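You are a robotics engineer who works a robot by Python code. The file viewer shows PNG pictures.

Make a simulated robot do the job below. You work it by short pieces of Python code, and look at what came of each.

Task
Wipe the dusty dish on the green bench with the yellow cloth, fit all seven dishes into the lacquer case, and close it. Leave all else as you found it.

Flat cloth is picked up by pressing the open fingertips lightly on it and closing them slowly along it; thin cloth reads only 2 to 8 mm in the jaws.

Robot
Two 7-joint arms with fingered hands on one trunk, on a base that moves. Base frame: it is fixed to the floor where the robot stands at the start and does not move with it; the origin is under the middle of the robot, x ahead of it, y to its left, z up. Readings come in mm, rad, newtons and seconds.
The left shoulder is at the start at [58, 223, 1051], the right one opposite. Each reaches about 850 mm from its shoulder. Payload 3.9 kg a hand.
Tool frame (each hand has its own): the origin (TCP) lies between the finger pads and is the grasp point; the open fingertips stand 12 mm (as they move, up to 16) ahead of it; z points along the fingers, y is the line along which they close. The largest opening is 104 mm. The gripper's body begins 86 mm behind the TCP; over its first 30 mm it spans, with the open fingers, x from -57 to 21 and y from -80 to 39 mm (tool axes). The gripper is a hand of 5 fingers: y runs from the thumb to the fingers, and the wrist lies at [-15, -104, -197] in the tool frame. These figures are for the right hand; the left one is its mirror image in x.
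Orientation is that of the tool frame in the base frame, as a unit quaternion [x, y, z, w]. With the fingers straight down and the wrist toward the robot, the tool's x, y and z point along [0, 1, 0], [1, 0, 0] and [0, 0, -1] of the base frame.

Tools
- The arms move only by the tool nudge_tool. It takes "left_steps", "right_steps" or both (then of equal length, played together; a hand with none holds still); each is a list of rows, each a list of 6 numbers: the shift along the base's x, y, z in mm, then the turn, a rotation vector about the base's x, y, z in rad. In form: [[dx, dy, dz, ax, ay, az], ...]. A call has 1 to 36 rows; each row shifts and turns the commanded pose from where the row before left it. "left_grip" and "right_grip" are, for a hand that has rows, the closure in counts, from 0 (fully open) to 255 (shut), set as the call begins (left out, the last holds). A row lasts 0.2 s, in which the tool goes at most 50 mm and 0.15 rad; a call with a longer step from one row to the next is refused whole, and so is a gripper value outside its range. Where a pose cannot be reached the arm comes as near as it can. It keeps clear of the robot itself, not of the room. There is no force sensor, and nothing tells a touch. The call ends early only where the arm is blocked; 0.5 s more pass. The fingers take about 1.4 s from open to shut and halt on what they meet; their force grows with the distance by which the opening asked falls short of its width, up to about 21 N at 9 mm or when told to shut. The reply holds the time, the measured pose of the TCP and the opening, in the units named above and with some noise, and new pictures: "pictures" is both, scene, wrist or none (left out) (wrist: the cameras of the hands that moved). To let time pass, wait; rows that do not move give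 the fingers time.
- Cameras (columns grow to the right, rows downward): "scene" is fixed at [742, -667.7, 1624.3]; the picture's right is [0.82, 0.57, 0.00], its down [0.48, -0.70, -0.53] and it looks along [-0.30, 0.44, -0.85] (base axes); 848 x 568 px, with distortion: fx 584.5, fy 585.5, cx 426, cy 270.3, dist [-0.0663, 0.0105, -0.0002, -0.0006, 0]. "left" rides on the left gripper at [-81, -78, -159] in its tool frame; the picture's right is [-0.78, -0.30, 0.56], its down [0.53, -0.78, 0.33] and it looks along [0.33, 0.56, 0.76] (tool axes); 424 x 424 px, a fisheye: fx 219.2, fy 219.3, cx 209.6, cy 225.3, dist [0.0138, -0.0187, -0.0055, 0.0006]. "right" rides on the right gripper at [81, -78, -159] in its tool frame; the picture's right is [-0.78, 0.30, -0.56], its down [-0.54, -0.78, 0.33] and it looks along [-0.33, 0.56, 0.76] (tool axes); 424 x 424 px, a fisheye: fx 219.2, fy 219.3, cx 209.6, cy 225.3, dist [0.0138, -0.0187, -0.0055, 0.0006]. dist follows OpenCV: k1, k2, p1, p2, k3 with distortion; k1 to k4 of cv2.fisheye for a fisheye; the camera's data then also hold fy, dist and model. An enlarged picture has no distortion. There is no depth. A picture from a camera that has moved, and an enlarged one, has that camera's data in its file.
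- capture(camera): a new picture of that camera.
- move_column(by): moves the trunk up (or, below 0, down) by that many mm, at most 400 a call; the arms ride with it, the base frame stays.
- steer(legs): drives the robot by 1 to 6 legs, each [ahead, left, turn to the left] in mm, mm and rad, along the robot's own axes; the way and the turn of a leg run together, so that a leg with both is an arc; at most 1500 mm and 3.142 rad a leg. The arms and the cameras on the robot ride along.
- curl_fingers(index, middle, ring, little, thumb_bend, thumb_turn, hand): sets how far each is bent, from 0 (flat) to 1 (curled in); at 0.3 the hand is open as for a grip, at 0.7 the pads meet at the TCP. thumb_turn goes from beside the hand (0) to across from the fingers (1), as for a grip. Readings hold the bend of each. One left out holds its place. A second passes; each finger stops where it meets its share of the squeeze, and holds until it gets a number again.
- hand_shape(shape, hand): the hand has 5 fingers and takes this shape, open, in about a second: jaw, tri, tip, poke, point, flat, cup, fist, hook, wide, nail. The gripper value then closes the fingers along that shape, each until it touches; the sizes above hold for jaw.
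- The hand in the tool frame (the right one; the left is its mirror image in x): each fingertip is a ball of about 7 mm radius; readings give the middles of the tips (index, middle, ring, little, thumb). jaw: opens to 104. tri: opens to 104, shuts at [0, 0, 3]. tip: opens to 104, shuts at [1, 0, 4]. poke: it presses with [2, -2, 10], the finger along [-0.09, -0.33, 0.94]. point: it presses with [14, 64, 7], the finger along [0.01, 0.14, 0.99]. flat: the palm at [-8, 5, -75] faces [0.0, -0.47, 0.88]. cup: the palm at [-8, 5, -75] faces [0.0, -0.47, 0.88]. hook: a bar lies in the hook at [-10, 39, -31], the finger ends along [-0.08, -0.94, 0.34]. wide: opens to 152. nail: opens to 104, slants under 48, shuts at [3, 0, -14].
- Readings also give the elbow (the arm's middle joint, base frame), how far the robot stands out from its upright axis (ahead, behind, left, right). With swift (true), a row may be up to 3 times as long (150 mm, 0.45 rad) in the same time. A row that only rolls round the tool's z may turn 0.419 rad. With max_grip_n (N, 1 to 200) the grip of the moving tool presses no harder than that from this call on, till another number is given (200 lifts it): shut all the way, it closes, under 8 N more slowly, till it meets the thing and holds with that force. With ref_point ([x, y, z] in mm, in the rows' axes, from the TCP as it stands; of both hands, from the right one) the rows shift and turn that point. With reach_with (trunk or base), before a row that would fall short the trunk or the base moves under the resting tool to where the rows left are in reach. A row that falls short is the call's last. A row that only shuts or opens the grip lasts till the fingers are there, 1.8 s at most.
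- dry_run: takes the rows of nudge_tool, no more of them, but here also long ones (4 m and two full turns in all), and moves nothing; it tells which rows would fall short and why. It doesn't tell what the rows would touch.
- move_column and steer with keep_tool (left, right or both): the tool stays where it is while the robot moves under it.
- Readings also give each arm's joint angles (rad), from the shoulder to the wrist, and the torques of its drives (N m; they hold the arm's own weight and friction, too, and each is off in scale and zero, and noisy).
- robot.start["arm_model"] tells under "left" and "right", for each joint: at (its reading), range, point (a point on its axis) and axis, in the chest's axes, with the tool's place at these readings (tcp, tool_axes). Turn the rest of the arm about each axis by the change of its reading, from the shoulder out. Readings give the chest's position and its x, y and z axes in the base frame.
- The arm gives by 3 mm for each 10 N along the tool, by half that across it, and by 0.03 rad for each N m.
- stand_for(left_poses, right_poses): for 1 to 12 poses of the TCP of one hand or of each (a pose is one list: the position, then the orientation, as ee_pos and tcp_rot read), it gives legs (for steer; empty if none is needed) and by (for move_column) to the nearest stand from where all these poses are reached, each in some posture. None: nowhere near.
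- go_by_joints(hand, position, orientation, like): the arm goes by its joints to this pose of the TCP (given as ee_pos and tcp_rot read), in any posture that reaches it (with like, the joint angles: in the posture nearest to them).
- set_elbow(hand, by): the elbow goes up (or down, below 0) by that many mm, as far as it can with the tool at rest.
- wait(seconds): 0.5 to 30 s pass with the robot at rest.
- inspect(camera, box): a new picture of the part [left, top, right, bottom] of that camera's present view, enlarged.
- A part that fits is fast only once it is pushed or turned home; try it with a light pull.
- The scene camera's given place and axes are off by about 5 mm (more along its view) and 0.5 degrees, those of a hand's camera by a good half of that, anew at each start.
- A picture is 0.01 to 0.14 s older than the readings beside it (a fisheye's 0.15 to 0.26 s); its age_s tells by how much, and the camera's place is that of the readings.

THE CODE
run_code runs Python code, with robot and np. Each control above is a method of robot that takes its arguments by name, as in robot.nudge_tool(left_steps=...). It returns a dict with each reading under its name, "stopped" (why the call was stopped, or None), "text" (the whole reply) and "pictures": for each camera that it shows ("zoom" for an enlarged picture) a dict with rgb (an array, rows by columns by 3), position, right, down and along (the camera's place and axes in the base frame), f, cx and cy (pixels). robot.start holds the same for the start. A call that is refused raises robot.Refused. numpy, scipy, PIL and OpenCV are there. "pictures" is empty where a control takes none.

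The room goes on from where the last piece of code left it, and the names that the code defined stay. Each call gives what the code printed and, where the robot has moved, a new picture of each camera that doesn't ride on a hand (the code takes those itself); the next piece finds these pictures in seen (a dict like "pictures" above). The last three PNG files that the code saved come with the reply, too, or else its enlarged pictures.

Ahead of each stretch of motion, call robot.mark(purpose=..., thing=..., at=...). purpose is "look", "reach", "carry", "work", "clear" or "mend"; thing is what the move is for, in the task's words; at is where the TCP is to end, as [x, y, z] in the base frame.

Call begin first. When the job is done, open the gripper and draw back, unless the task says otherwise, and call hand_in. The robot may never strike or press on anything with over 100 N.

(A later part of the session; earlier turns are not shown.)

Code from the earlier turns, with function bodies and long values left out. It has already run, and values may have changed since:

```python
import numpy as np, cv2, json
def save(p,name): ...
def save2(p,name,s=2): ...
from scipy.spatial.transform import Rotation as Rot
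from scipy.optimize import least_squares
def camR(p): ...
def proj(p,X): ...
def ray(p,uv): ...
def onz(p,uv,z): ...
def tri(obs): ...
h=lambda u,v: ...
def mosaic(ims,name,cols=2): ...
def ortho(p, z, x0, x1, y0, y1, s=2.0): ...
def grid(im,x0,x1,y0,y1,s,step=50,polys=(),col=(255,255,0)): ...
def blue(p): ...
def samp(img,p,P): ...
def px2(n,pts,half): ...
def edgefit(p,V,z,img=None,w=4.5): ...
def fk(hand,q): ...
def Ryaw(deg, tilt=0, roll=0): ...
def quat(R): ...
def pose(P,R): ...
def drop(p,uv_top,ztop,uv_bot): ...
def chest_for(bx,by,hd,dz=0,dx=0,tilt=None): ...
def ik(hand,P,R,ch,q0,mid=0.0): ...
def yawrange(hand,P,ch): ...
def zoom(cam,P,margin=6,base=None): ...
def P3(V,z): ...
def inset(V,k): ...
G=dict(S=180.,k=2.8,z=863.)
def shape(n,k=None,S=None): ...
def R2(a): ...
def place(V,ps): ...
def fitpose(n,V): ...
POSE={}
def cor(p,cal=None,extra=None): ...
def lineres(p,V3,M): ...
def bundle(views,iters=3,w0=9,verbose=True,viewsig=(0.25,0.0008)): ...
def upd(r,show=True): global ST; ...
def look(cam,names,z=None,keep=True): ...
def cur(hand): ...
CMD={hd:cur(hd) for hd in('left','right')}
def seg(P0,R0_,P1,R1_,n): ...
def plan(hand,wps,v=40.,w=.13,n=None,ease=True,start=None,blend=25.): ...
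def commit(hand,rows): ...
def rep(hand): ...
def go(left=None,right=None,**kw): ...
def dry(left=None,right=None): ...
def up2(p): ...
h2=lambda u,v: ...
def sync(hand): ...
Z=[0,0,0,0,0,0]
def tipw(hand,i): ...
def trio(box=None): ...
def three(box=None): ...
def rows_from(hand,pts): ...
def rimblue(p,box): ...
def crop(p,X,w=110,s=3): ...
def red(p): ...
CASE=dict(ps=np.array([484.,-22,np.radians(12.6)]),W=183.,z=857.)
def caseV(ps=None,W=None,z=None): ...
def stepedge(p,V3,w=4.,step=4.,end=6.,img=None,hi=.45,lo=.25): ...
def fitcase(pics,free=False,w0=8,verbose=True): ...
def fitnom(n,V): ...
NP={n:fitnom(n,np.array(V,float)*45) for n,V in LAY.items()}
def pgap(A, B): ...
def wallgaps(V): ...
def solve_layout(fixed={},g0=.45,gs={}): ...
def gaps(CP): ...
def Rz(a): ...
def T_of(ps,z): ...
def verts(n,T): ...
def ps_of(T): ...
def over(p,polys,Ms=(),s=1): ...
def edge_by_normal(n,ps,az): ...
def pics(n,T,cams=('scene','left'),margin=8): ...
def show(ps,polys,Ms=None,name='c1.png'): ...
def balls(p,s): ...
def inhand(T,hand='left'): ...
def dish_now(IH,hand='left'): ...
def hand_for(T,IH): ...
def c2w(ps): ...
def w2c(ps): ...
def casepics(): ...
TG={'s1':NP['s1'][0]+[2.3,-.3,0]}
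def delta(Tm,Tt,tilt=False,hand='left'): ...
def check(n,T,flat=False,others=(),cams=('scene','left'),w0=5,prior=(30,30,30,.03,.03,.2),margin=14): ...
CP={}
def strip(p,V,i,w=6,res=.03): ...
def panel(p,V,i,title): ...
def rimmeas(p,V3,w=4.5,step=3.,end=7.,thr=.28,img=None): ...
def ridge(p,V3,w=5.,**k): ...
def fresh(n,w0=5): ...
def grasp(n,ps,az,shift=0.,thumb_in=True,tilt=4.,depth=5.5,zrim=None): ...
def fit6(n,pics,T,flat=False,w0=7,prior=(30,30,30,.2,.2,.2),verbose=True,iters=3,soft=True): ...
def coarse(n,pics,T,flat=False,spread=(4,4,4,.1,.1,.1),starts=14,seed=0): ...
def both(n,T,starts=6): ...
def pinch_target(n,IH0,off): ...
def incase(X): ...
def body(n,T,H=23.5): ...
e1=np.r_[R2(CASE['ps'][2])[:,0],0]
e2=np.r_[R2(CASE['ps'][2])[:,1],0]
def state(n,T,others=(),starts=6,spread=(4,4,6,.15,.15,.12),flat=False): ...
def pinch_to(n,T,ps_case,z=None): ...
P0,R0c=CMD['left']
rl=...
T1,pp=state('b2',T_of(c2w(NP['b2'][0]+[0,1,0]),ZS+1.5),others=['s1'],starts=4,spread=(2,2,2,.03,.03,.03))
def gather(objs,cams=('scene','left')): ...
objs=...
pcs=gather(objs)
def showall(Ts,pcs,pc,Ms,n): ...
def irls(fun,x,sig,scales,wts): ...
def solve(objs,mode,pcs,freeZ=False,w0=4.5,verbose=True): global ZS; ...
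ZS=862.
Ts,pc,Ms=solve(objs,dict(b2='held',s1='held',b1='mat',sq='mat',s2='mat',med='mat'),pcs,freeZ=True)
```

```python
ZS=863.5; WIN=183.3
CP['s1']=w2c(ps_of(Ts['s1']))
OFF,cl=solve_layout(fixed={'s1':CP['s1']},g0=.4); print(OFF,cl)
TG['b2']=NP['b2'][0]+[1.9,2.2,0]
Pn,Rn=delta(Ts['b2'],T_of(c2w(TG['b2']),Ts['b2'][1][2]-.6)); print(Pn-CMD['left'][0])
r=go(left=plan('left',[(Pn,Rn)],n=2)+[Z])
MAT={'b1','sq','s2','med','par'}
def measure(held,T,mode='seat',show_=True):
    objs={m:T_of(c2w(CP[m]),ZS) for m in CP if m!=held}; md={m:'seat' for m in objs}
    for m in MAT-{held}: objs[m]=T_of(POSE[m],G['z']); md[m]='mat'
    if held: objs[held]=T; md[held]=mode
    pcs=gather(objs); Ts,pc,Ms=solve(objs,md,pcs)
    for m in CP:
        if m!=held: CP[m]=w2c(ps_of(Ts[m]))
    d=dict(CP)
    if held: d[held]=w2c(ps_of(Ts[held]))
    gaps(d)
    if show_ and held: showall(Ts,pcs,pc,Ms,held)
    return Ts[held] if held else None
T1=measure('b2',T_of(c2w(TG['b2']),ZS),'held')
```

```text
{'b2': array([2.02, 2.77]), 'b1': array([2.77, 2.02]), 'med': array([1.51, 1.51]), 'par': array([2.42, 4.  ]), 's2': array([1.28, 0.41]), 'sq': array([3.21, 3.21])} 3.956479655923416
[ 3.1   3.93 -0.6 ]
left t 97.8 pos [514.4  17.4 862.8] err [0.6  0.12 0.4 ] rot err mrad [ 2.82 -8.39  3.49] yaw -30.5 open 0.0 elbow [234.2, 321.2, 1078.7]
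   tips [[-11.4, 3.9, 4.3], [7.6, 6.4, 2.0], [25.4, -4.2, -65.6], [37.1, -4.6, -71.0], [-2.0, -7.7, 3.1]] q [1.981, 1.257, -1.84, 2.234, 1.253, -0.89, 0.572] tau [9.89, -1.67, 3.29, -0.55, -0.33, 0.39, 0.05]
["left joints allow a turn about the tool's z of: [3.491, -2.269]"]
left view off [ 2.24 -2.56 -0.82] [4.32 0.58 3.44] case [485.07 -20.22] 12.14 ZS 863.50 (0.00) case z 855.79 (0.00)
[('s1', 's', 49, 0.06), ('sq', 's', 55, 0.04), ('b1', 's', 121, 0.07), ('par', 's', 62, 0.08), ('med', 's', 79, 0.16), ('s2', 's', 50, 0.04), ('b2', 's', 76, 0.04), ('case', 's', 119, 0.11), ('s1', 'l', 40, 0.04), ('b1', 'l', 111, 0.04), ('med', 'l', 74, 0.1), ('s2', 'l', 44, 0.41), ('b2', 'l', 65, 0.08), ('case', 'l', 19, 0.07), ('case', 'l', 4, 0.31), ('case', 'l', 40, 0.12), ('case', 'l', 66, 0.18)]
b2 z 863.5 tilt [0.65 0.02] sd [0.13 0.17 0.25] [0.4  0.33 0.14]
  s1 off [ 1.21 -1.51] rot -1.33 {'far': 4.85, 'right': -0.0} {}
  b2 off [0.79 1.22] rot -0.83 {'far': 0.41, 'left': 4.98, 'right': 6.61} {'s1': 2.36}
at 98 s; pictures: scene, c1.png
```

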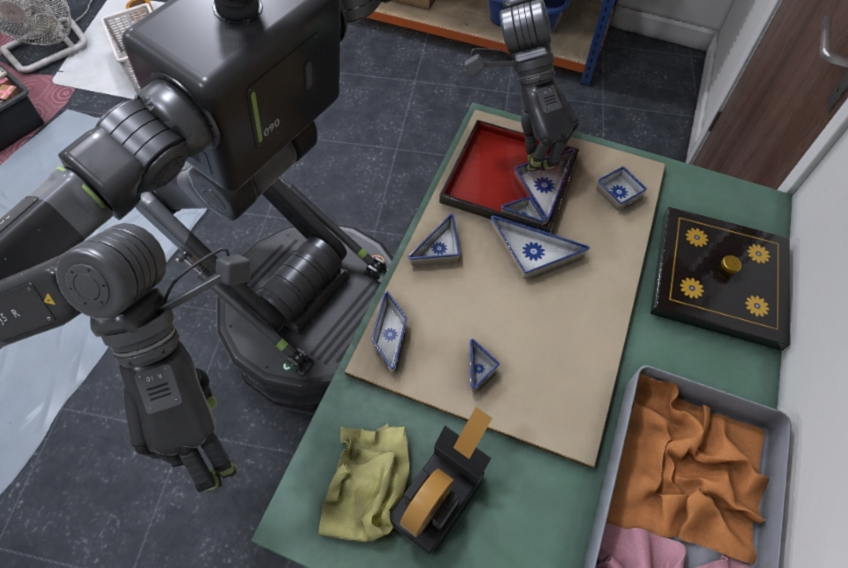

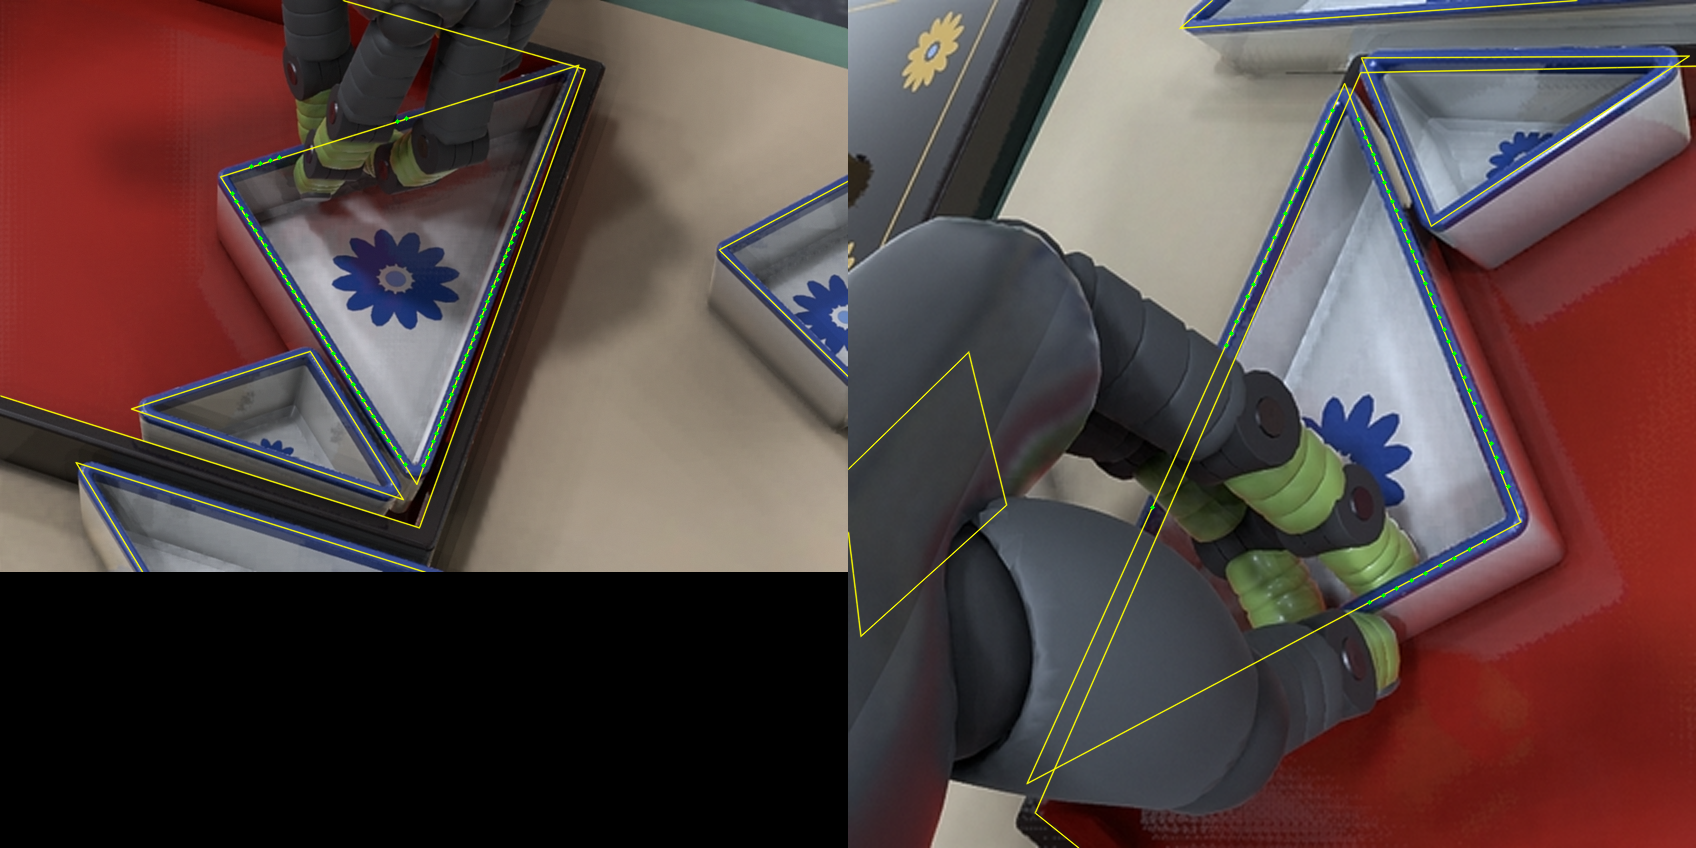

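```python
Pn,Rn=delta(T1,T_of(c2w(NP['b2'][0]+[2.1,2.4,np.radians(.5)]),T1[1][2]-.2)); print(Pn-CMD['left'][0])
r=go(left=plan('left',[(Pn,Rn)],n=1))
robot.mark(purpose='clear',thing='large triangular dish',at=(CMD['left'][0]+[0,0,30]).round().tolist())
r=go(left=[Z],left_grip=220)
CP['b2']=w2c(ps_of(measure('b2',T_of(c2w(TG['b2']),ZS),'seat')))
fresh('b1')
for az,ti in[(-122,True),(-122,False)]:
    PG,RG=grasp('b1',POSE['b1'],az,thumb_in=ti,tilt=0,depth=7)
    P0,R0c=CMD['left']
    rl=plan('left',[(P0+[0,0,30],R0c),(PG+[0,0,36],RG),(PG,RG)],v=36,w=.14)
    Tb=T_of(POSE['b1'],G['z']); IHb=(RG.T@Tb[0],RG.T@(Tb[1]-PG)); PH,RH=hand_for(T_of(c2w(NP['b1'][0]+[0,-5,0]),ZS),IHb)
    rl+=plan('left',[(PG+[0,0,70],RG),(PH+[0,0,66],RH),(PH,RH)],v=45,start=(PG,RG))
    print(len(rl),robot.dry_run(left_steps=rl)['text'])
```

```text
[ 0.49  0.73 -0.2 ]
left t 98.4 pos [514.9  17.3 862.6] err [ 0.61 -0.72  0.4 ] rot err mrad [ 2.56 -8.16  3.61] yaw -29.2 open 0.0 elbow [236.5, 320.7, 1076.6]
   tips [[-13.4, 3.3, 4.3], [9.3, 5.6, 1.9], [25.4, -4.2, -65.6], [37.1, -4.6, -71.0], [-2.0, -7.7, 3.1]] q [1.979, 1.251, -1.84, 2.238, 1.234, -0.901, 0.609] tau [10.12, -1.96, 3.77, -0.63, -0.89, 0.33, 0.03]
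["left joints allow a turn about the tool's z of: [3.491, -2.269]"]
left t 100.0 pos [514.7  16.9 861.2] err [ 0.41 -1.12 -1.  ] rot err mrad [-0.42 -2.99  0.79] yaw -29.3 open 14.2 elbow [236.9, 323.0, 1079.0]
   tips [[-8.7, 13.9, 4.6], [9.5, 14.1, 4.6], [24.2, -6.1, -56.9], [37.1, -7.3, -63.4], [-0.5, -15.9, 2.8]] q [1.977, 1.255, -1.84, 2.236, 1.237, -0.897, 0.602] tau [10.69, -2.18, 4.11, 0.34, -0.37, 0.44, 0.09]
["left joints allow a turn about the tool's z of: [3.491, -2.269]"]
left view off [ 0.11 -1.19  0.07] [ 1.9   0.5  -0.05] case [485.12 -20.26] 12.15 ZS 863.50 (0.00) case z 855.79 (0.00)
[('s1', 's', 49, 0.07), ('sq', 's', 55, 0.04), ('b1', 's', 121, 0.08), ('par', 's', 62, 0.08), ('med', 's', 79, 0.16), ('s2', 's', 50, 0.04), ('b2', 's', 77, 0.11), ('case', 's', 116, 0.11), ('s1', 'l', 41, 0.05), ('b1', 'l', 111, 0.04), ('med', 'l', 74, 0.11), ('s2', 'l', 45, 0.4), ('b2', 'l', 67, 0.08), ('case', 'l', 16, 0.06), ('case', 'l', 1, 0.43), ('case', 'l', 36, 0.11), ('case', 'l', 63, 0.14)]
  s1 off [ 1.2  -1.48] rot -1.31 {'far': 4.86, 'right': 0.04} {}
  b2 off [1.   2.02] rot -0.66 {'far': 0.45, 'left': 4.09, 'right': 7.49} {'s1': 3.14}
b1 at [ 593.32 -134.42  857.43] yaw -167.67 tilt deg [ 0. -0.] sd [0.07 0.05 0.  ] [0.   0.   0.06] [[(51, -0.01), (35, -0.03), (35, -0.05)]]
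edge 1 normal -122.7 s 79.1 of 119.2 pinch [ 571.7  -168.13  852.03]
24 every row is in reach
left fingertips at the last pose, as now bent (base frame): [[436.0, -8.0, 857.0], [451.0, -17.0, 857.0], [475.0, -9.0, 918.0], [486.0, -14.0, 924.0], [459.0, 12.0, 858.0]]
edge 1 normal -122.7 s 79.1 of 119.2 pinch [ 571.7  -168.13  852.03]
23 every row is in reach
left fingertips at the last pose, as now bent (base frame): [[466.0, 6.0, 857.0], [451.0, 15.0, 857.0], [427.0, 7.0, 918.0], [416.0, 13.0, 924.0], [443.0, -14.0, 858.0]]
at 100 s; pictures: scene, c1.png
```

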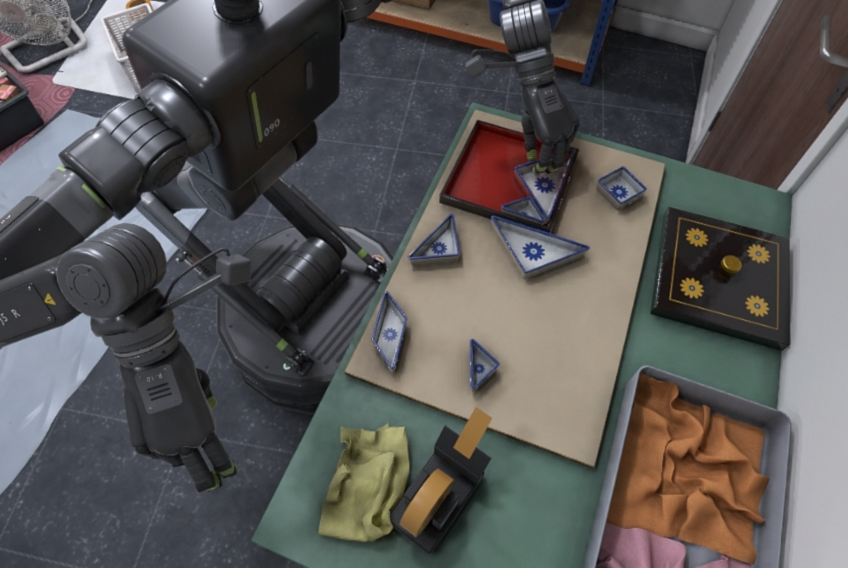

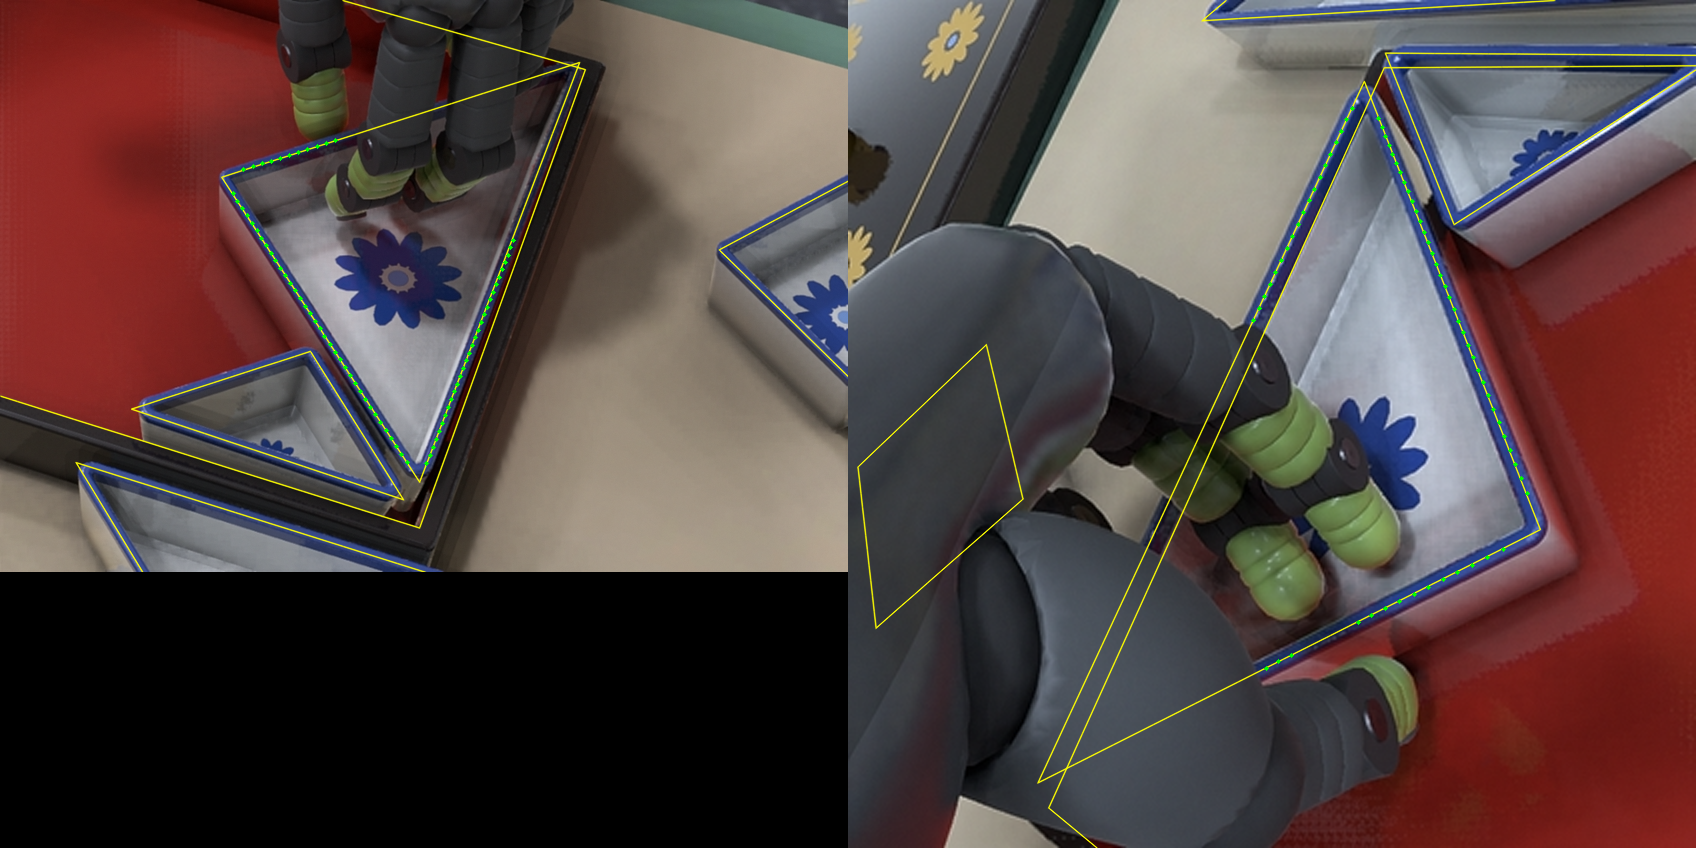

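```python
WIN=182.6; MAT={'b1','sq','s2','med','par'}
PG,RG=grasp('b1',POSE['b1'],-122,thumb_in=True,tilt=0,depth=8.5)
robot.mark(purpose='reach',thing='large triangular dish',at=PG.round().tolist())
P0,R0c=CMD['left']
rl=plan('left',[(P0+[0,0,26],R0c),(P0+[5,-18,40],Ryaw(-38)),(PG+[-4,14,44],Ryaw(-116)),(PG+[0,0,26],RG)],v=36,w=.14)+[[0,0,-12,0,0,0],[0,0,-9,0,0,0],[0,0,-5,0,0,0]]
t=robot.dry_run(left_steps=rl)['text']; print(len(rl),t)
if t.startswith('every'):
    r=go(left=rl,left_grip=218)
    pb=[cor(p) for p in pics('b1',T_of(POSE['b1'],G['z']))]; show(pb,[verts('b1',T_of(POSE['b1'],G['z']))])
```

```text
edge 1 normal -122.7 s 79.1 of 119.2 pinch [ 571.7  -168.13  850.53]
17 every row is in reach
left fingertips at the last pose, as now bent (base frame): [[556.0, -176.0, 850.0], [571.0, -185.0, 850.0], [596.0, -177.0, 911.0], [606.0, -182.0, 917.0], [579.0, -156.0, 851.0]]
left t 104.3 pos [ 571.6 -168.   853.4] err [-0.21 -0.03 -0.63] rot err mrad [-0.  -0.   2.7] yaw -122.5 open 14.7 elbow [428.9, 129.0, 1053.3]
   tips [[-8.7, 13.9, 4.6], [9.6, 15.8, 4.5], [24.8, -7.0, -56.5], [36.0, -8.2, -62.6], [-0.5, -15.9, 2.8]] q [1.749, 0.412, -1.587, 1.274, 2.21, -1.386, -1.339] tau [18.94, -0.58, 3.8, 0.54, 0.78, 0.16, 0.14]
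["left joints allow a turn about the tool's z of: [1.745, -4.363]"]
at 104 s; pictures: scene, c1.png
```

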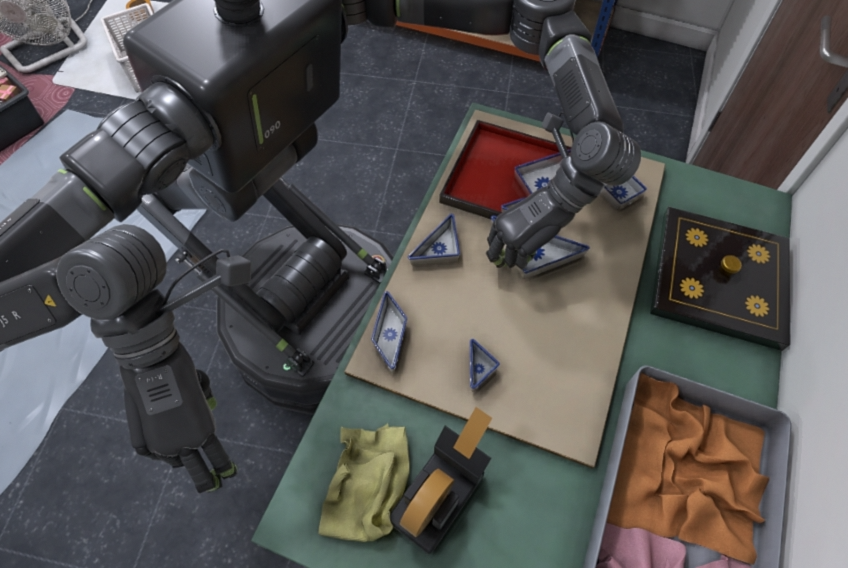

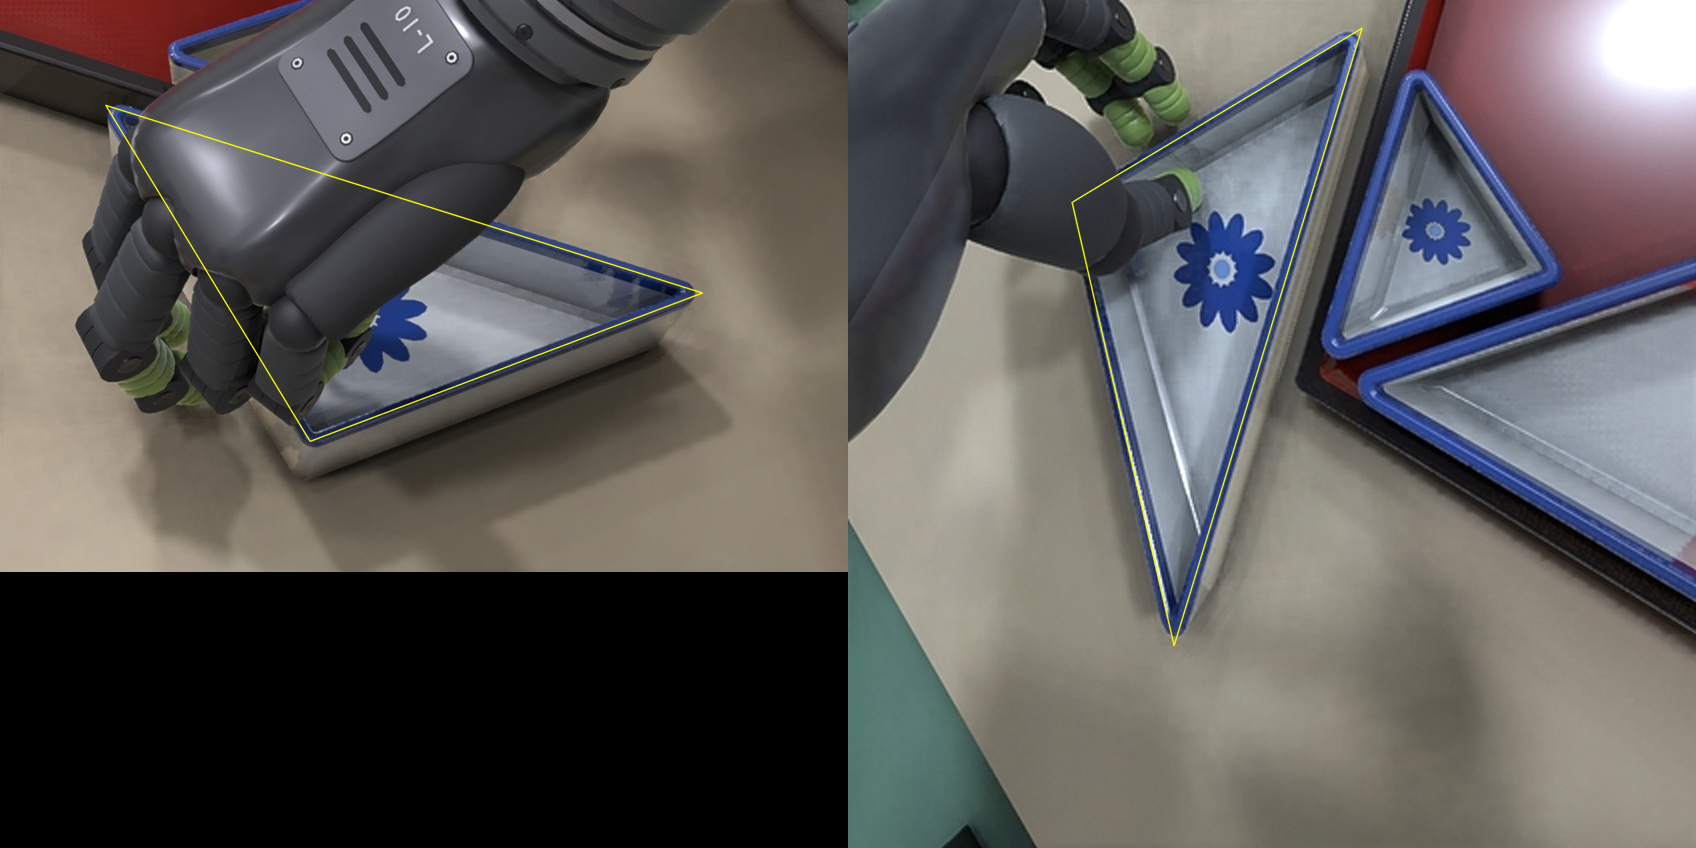

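```python
r=go(left=[Z],left_grip=255)
IHb=inhand(T_of(POSE['b1'],G['z'])); MAT.discard('b1')
OFF,cl=solve_layout(fixed=CP,g0=.4); print(OFF,cl); TG['b1']=NP['b1'][0]+np.r_[OFF['b1'],0]
robot.mark(purpose='carry',thing='large triangular dish',at=hand_for(T_of(c2w(TG['b1']),ZS),IHb)[0].round().tolist())
r=go(left=[[0,-2,7,0,0,0],[0,-2,13,0,0,0],[0,0,16,0,0,0],[0,0,16,0,0,0],[0,0,14,0,0,0],[0,0,8,0,0,0],Z])
def drooped(IH,deg):
    D=Rot.from_euler('x',deg,degrees=True).as_matrix(); return (D@IH[0],D@IH[1])
T=dish_now(drooped(IHb,-15)); print(verts('b1',T))
pp,Ts=both('b1',T,starts=10)
```

```text
left t 105.5 pos [ 570.2 -167.8  853.2] err [-1.61  0.17 -0.83] rot err mrad [-0.  -0.   2.7] yaw -122.5 open 3.0 elbow [425.3, 130.3, 1052.1]
   tips [[-8.8, 5.3, 2.7], [8.5, 5.9, 3.4], [24.9, -6.5, -57.8], [36.2, -7.2, -62.5], [-0.4, -8.0, 1.5]] q [1.749, 0.415, -1.587, 1.279, 2.21, -1.386, -1.335] tau [19.26, -0.11, 4.23, 0.28, 0.92, 0.16, 0.06]
["left joints allow a turn about the tool's z of: [1.745, -4.363]"]
{'b1': array([1.3 , 1.34]), 'med': array([1.03, 1.03]), 'par': array([1.8 , 2.47]), 's2': array([ 0.67, -0.  ]), 'sq': array([2.14, 2.14])} 3.122631136586814
left t 107.3 pos [ 571.1 -172.4  927.2] err [-0.71 -0.43 -0.83] rot err mrad [-1.92  0.56  2.7 ] yaw -122.5 open 0.7 elbow [425.9, 124.2, 1088.9]
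   tips [[-8.8, 5.3, 2.7], [6.5, 4.7, 3.4], [25.0, -4.4, -66.0], [37.8, -5.8, -70.9], [-0.4, -7.7, 2.3]] q [1.855, 0.391, -1.525, 1.239, 2.262, -1.492, -1.267] tau [19.89, -0.64, 4.01, 0.28, 0.83, 0.19, 0.09]
["left joints allow a turn about the tool's z of: [1.571, -4.363]"]
[[ 669.03  -96.61  900.13]
 [ 506.58 -129.11  931.05]
 [ 606.9  -193.44  931.2 ]]
coarse [-0.28 -0.28 -0.28 -0.28 -0.28]
b1 at [ 591.36 -138.46  923.87] yaw -163.66 tilt deg [6.08 8.51] sd [0.87 4.35 5.94] [0.5  0.74 0.36] [[(18, 0.01), (6, 0.03), (25, -0.0)]]
   scene 0.103 tool [  32.71 -120.06   18.38  -76.99    5.57   -5.81   41.82   -3.17   -2.97]
coarse [-0.55 -0.55 -0.55 -0.55 -0.55]
b1 at [ 591.85 -138.87  923.6 ] yaw -163.64 tilt deg [4.73 8.27] sd [0.6  0.68 1.04] [0.43 2.01 0.82] [[(51, -0.05), (23, 0.01), (27, -0.0)]]
   left 0.211 tool [  33.54 -120.24   16.72  -76.46    5.84   -3.44   42.37   -3.02   -2.85]
at 107 s; pictures: scene, c1.png
```

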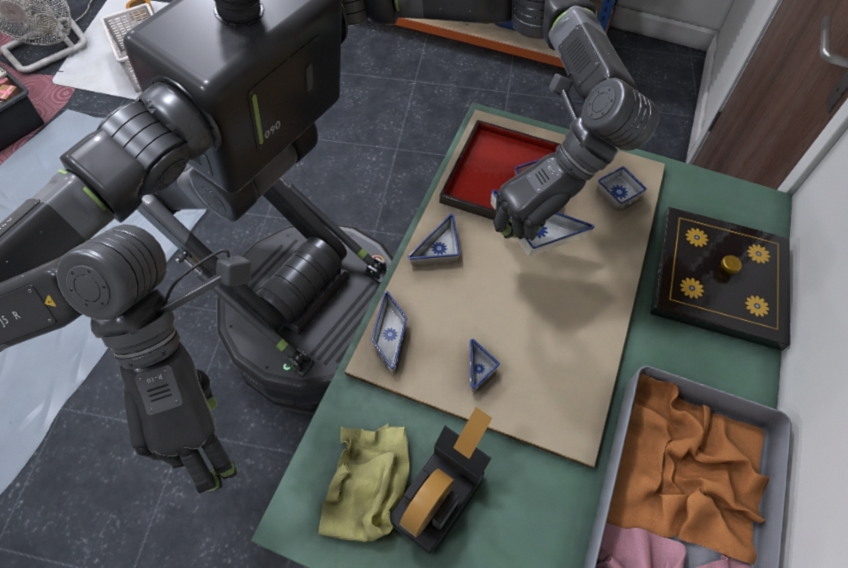

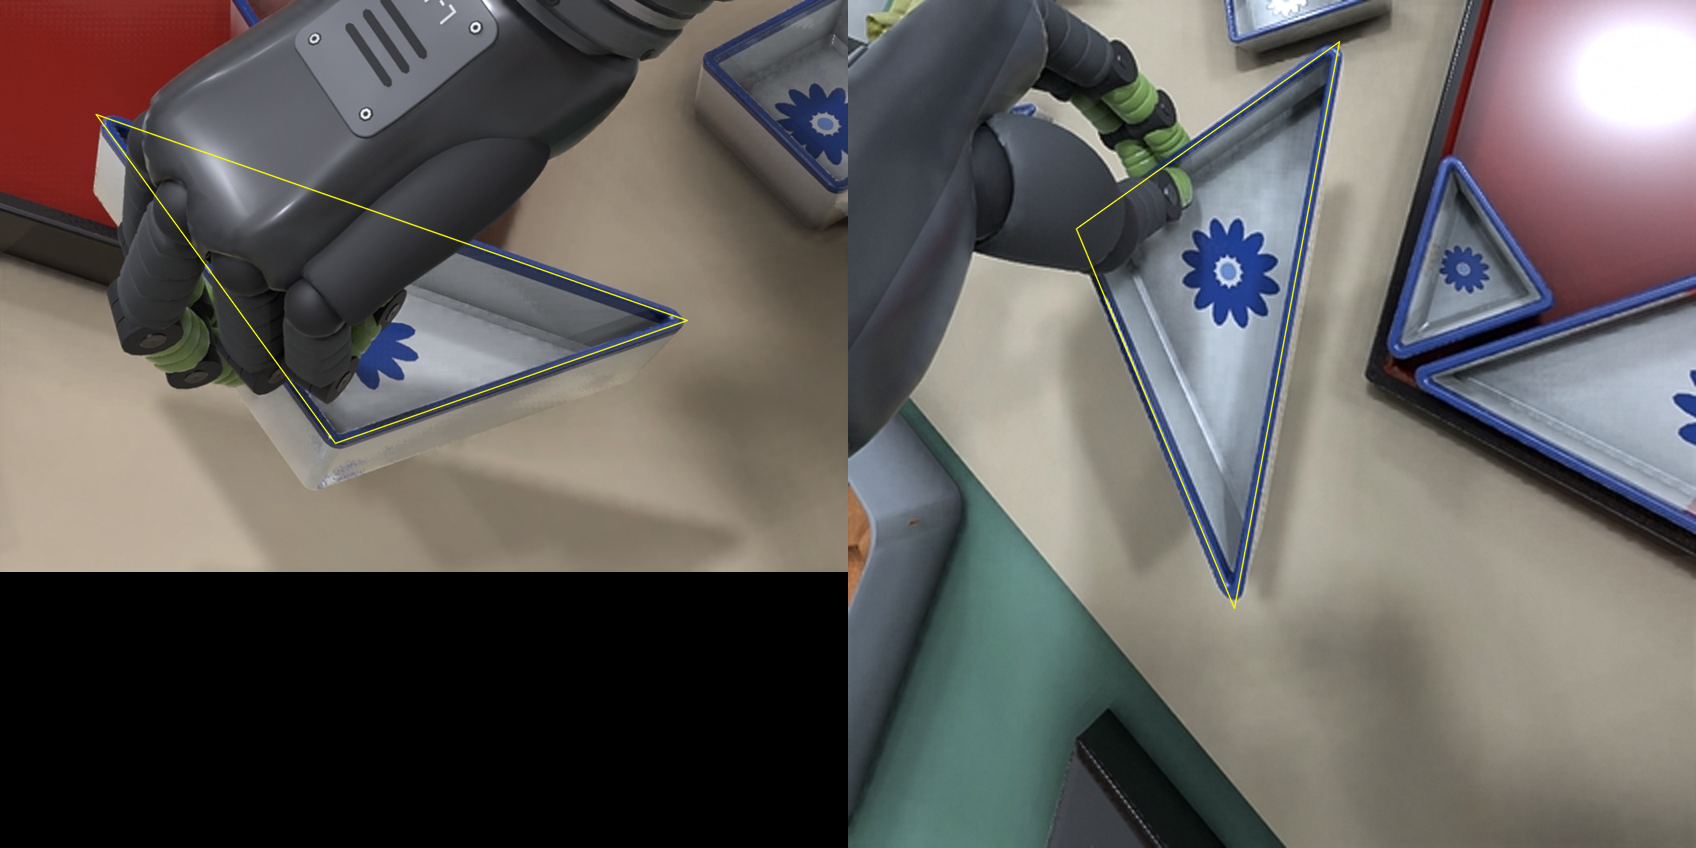

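```python
T1,Ms=fit6('b1',pp,Ts[1],w0=3); IH=inhand(T1)
def legyaw(n,T,i):
    V=verts(n,T); d=V[(i+1)%len(V)]-V[i]; return np.arctan2(d[1],d[0])
def yaw_err(n,T,ps_case):
    """turn about the vertical that best lines the dish's outline up with its place"""
    a=verts(n,T)[:,:2]; b=place(shape(n),c2w(ps_case)); a=a-a.mean(0); b=b-b.mean(0)
    return np.arctan2((a[:,0]*b[:,1]-a[:,1]*b[:,0]).sum(),(a*b).sum())
ye=yaw_err('b1',T1,TG['b1']); d=pinch_to('b1',T1,TG['b1']+[-22,-2,0]); print(np.degrees(ye),d)
P0,R0c=CMD['left']; Rn=Rz(ye)@R0c
rl=plan('left',[(P0+np.r_[d[:2]*.85,-3],Rn),(P0+np.r_[d[:2],-16],Rn)],v=24)+[Z]
t=robot.dry_run(left_steps=rl)['text']; print(len(rl),t)
if t.startswith('every'):
    r=go(left=rl)
    T1,pp=state('b1',dish_now(IH),starts=8); print('yaw err',np.degrees(yaw_err('b1',T1,TG['b1'])))
```

```text
b1 at [ 591.78 -138.67  924.05] yaw -163.92 tilt deg [5.16 8.58] sd [0.08 0.07 0.12] [0.16 0.17 0.09] [[(18, 0.12), (6, -0.0), (24, 0.1)], [(51, 0.02), (22, 0.11), (28, 0.0)]]
pinch in dish [28.93 26.01 -7.26]
-4.1567843183807724 [-141.5   174.29  -67.46]
12 every row is in reach
left fingertips at the last pose, as now bent (base frame): [[420.0, 2.0, 908.0], [433.0, -7.0, 908.0], [452.0, -10.0, 977.0], [463.0, -15.0, 982.0], [434.0, 9.0, 909.0]]
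left t 109.9 pos [429.    1.2 912.4] err [-1.31 -1.13  0.37] rot err mrad [-6.96  4.42  6.29] yaw -126.5 open 0.6 elbow [294.9, 291.4, 1075.4]
   tips [[-10.4, 6.0, 3.9], [8.9, 3.5, 3.3], [25.0, -4.4, -66.0], [37.8, -5.8, -70.9], [-0.4, -7.7, 2.3]] q [1.833, 1.065, -1.511, 1.92, 2.3, -1.529, -1.319] tau [13.31, -1.72, 3.83, -0.3, 0.84, 0.16, 0.1]
["left joints allow a turn about the tool's z of: [2.094, -1.745]"]
case [485.1  -20.55] 12.14 W 183.25 z 855.79 [(101, [-0.04, -0.01, -0.1, -0.01])]
coarse [-0.78 -0.78 -0.78 -0.78 -0.78]
b1 at [450.78  35.35 908.72] yaw -166.35 tilt deg [ 5.9  10.68] sd [0.11 0.07 0.1 ] [0.15 0.15 0.1 ] [[(27, -0.02), (8, 0.37), (15, 0.03)], [(51, 0.12), (21, 0.34), (29, 0.25)]]
rim [[60.2, 91.3, 892.1], [-106.5, 86.9, 916.7], [-19.0, 6.0, 917.5]] 
foot [[56.9, 87.6, 869.2], [-109.8, 83.1, 893.8], [-22.3, 2.2, 894.6]]
yaw err -1.8488602608858309
at 110 s; pictures: scene, c1.png
```

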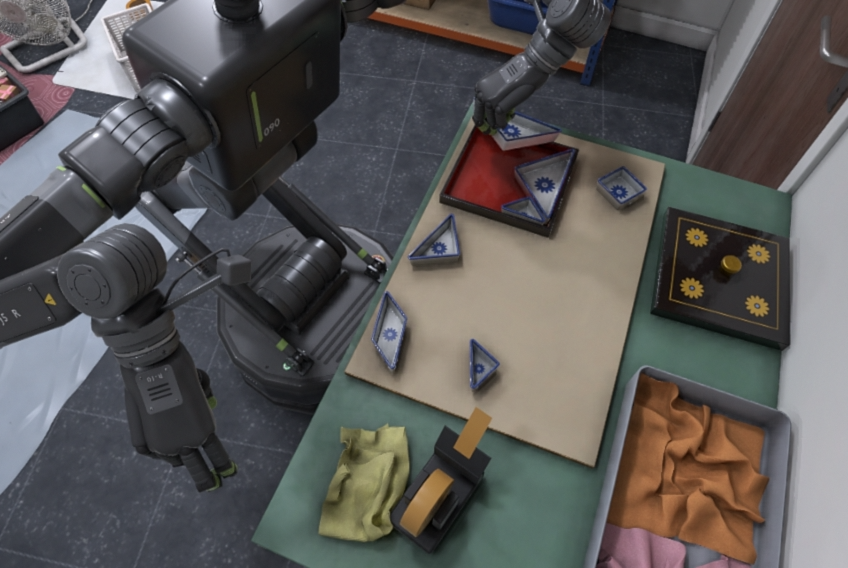

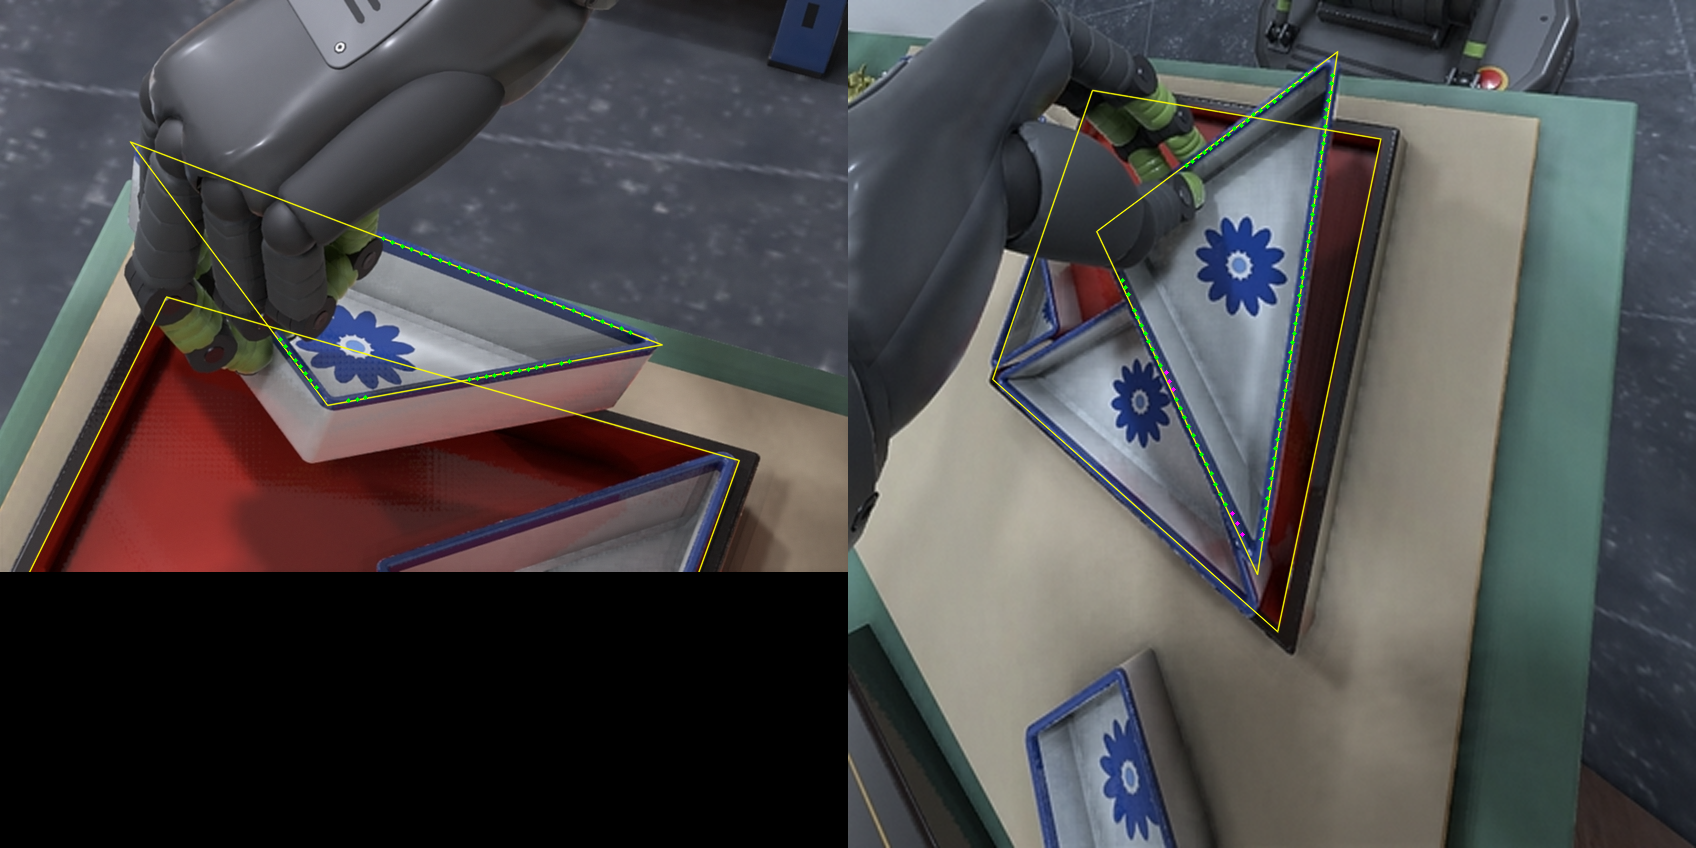

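```python
IH=inhand(T1); P0,R0c=CMD['left']; Rn=Rz(np.radians(-1.85))@R0c
rl=plan('left',[(P0-6*e2+[0,0,-6],Rn),(P0-6*e2+2*e1+[0,0,-29],Rn)],n=4)+[Z]
r=go(left=rl)
T1,pp=state('b1',dish_now(IH),starts=5); print('yaw err',np.degrees(yaw_err('b1',T1,TG['b1'])))
```

```text
left t 111.0 pos [433.1  -3.8 882.9] err [-0.42 -0.68 -0.13] rot err mrad [-3.11  3.21  2.53] yaw -128.5 open 0.0 elbow [303.3, 289.5, 1060.5]
   tips [[-10.4, 6.0, 3.9], [9.1, 4.6, 3.5], [25.0, -4.4, -66.0], [37.8, -5.8, -70.9], [-0.4, -7.7, 2.3]] q [1.77, 1.038, -1.529, 1.913, 2.248, -1.497, -1.37] tau [13.57, -0.96, 3.94, 0.24, 0.82, 0.21, 0.05]
["left joints allow a turn about the tool's z of: [2.094, -1.745]"]
case [485.12 -20.52] 12.1 W 183.25 z 855.79 [(94, [-0.04, -0.0, -0.13, -0.02])]
coarse [-0.78 -0.78 -0.78 -0.78 -0.78]
b1 at [455.91  29.7  879.06] yaw -169.35 tilt deg [5.68 9.72] sd [0.11 0.06 0.09] [0.14 0.16 0.09] [[(29, 0.02), (8, 0.16), (14, 0.2)], [(51, 0.13), (21, 0.27), (29, 0.27)]]
rim [[65.7, 80.4, 864.0], [-101.4, 84.7, 886.0], [-18.4, -0.8, 887.4]] 
foot [[62.5, 77.0, 841.0], [-104.5, 81.3, 862.9], [-21.5, -4.2, 864.4]]
yaw err 1.1747573245278795
at 111 s; pictures: scene, c1.png
```

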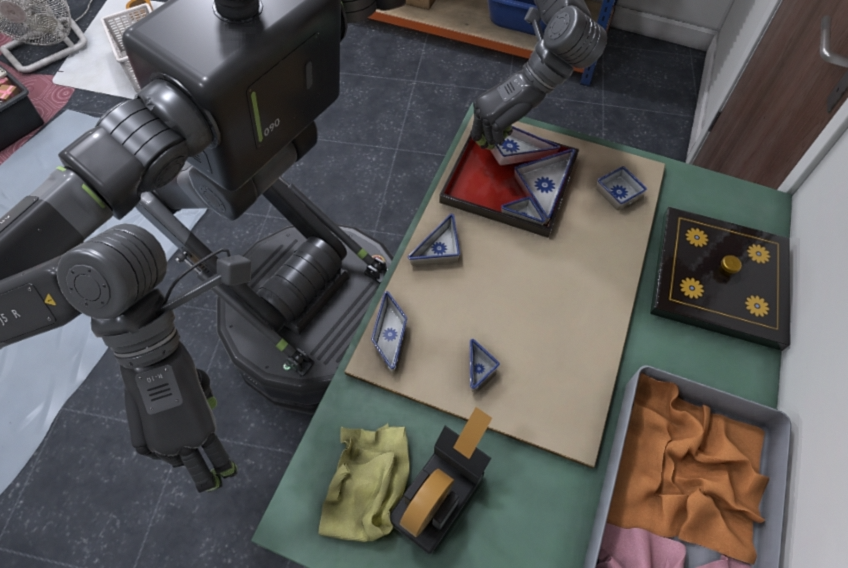

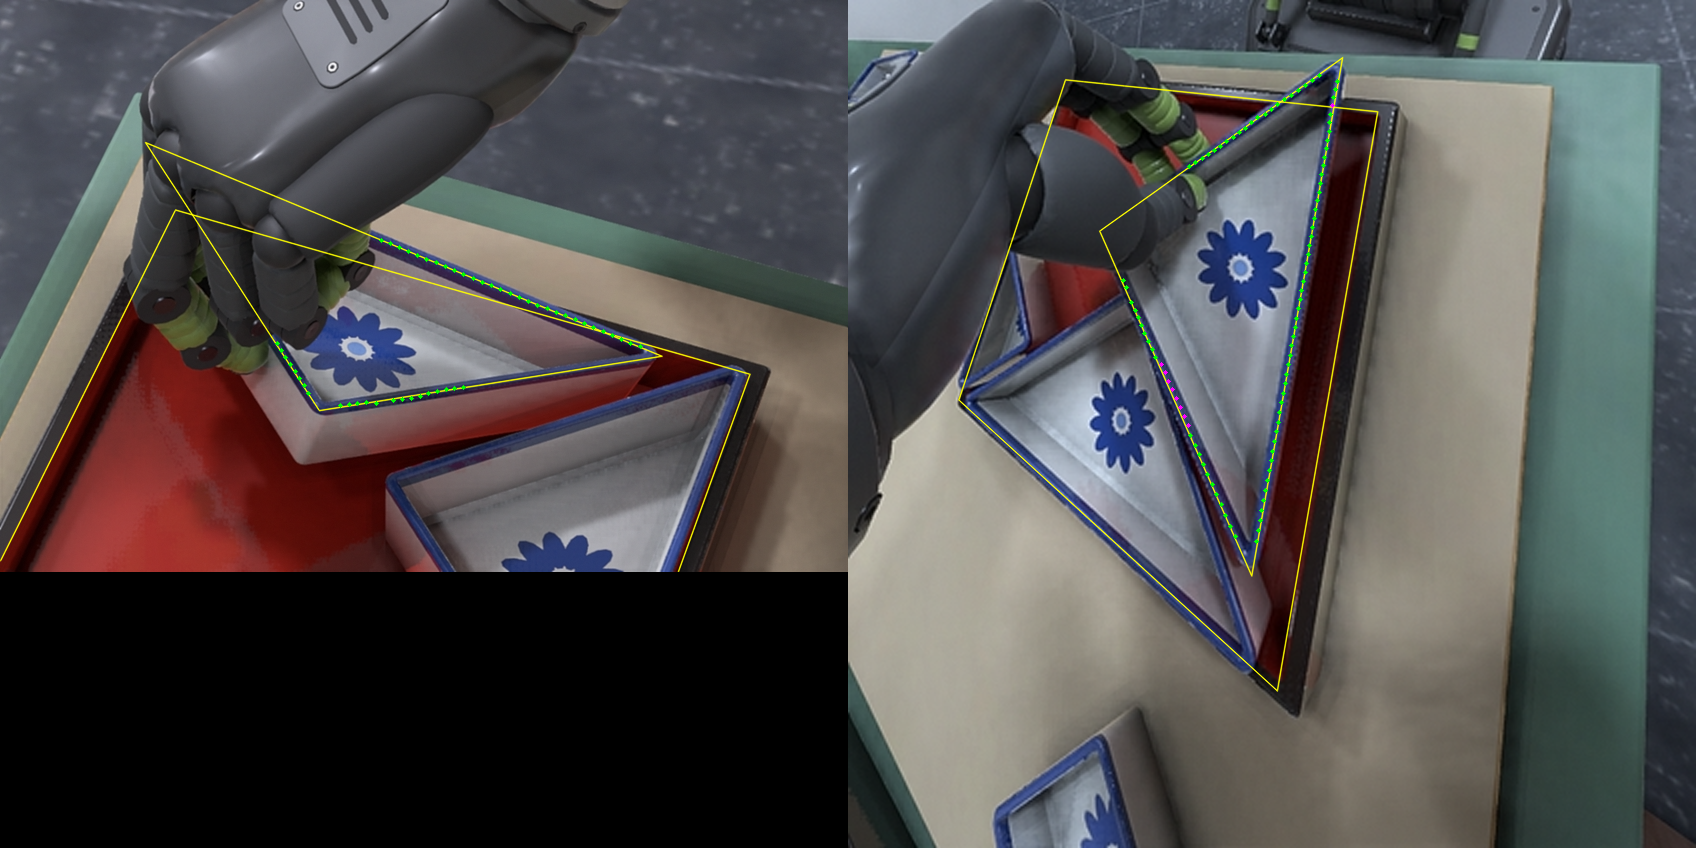

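```python
ye=yaw_err('b1',T1,TG['b1']); d=pinch_to('b1',T1,TG['b1']+[-.8,-.3,0]); print(np.degrees(ye),d)
IH=inhand(T1); P0,R0c=CMD['left']; Rn=Rz(ye+np.radians(.5))@R0c
rl=plan('left',[(P0+np.r_[d[:2],-2],Rn),(P0+d+[0,0,.5],Rn)],n=8)+[Z]
r=go(left=rl)
T1=measure('b1',T_of(c2w(TG['b1']+[-.8,-.3,0]),ZS),'held')
```

```text
pinch in dish [28.42 27.9  -7.62]
1.1747573245278795 [ 17.78   9.85 -23.52]
left t 112.9 pos [450.7   5.5 859.9] err [-0.6  -1.23 -0.11] rot err mrad [ 1.9  -0.63  3.02] yaw -126.8 open 0.0 elbow [303.3, 289.0, 1055.7]
   tips [[-9.6, 6.8, 2.8], [7.4, 4.7, 3.7], [25.0, -4.4, -66.0], [37.8, -5.8, -70.9], [-1.5, -7.6, 1.6]] q [1.751, 1.03, -1.571, 1.847, 2.22, -1.475, -1.426] tau [13.32, 0.07, 3.82, 0.72, 0.71, 0.02, 0.09]
["left joints allow a turn about the tool's z of: [2.094, -1.92]"]
left view off [-0.83 -2.2  -1.63] [ 3.76  0.22 -0.19] case [485.14 -20.45] 12.27 ZS 863.50 (0.00) case z 855.79 (0.00)
[('s1', 's', 49, 0.04), ('b2', 's', 123, 0.1), ('med', 's', 79, 0.16), ('s2', 's', 50, 0.03), ('par', 's', 63, 0.07), ('sq', 's', 55, 0.04), ('b1', 's', 35, 0.03), ('case', 's', 81, 0.11), ('b2', 'l', 84, 0.06), ('med', 'l', 16, 0.11), ('par', 'l', 53, 0.09), ('b1', 'l', 98, 0.11), ('case', 'l', 4, 0.27), ('case', 'l', 10, 0.04), ('case', 'l', 27, 0.16), ('case', 'l', 34, 0.1)]
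b1 z 863.4 tilt [0.15 0.98] sd [0.25 0.15 0.21] [0.36 0.34 0.15]
  s1 off [ 1.11 -1.39] rot -1.58 {'far': 4.66, 'right': -0.4} {}
  b2 off [1.78 1.64] rot -0.30 {'far': -0.15, 'left': 3.94, 'right': 6.93} {'s1': 3.51}
  b1 off [0.72 0.52] rot 0.69 {'far': 5.05, 'left': 0.54, 'near': 5.83} {'b2': 0.84}
at 113 s; pictures: scene, c1.png
```

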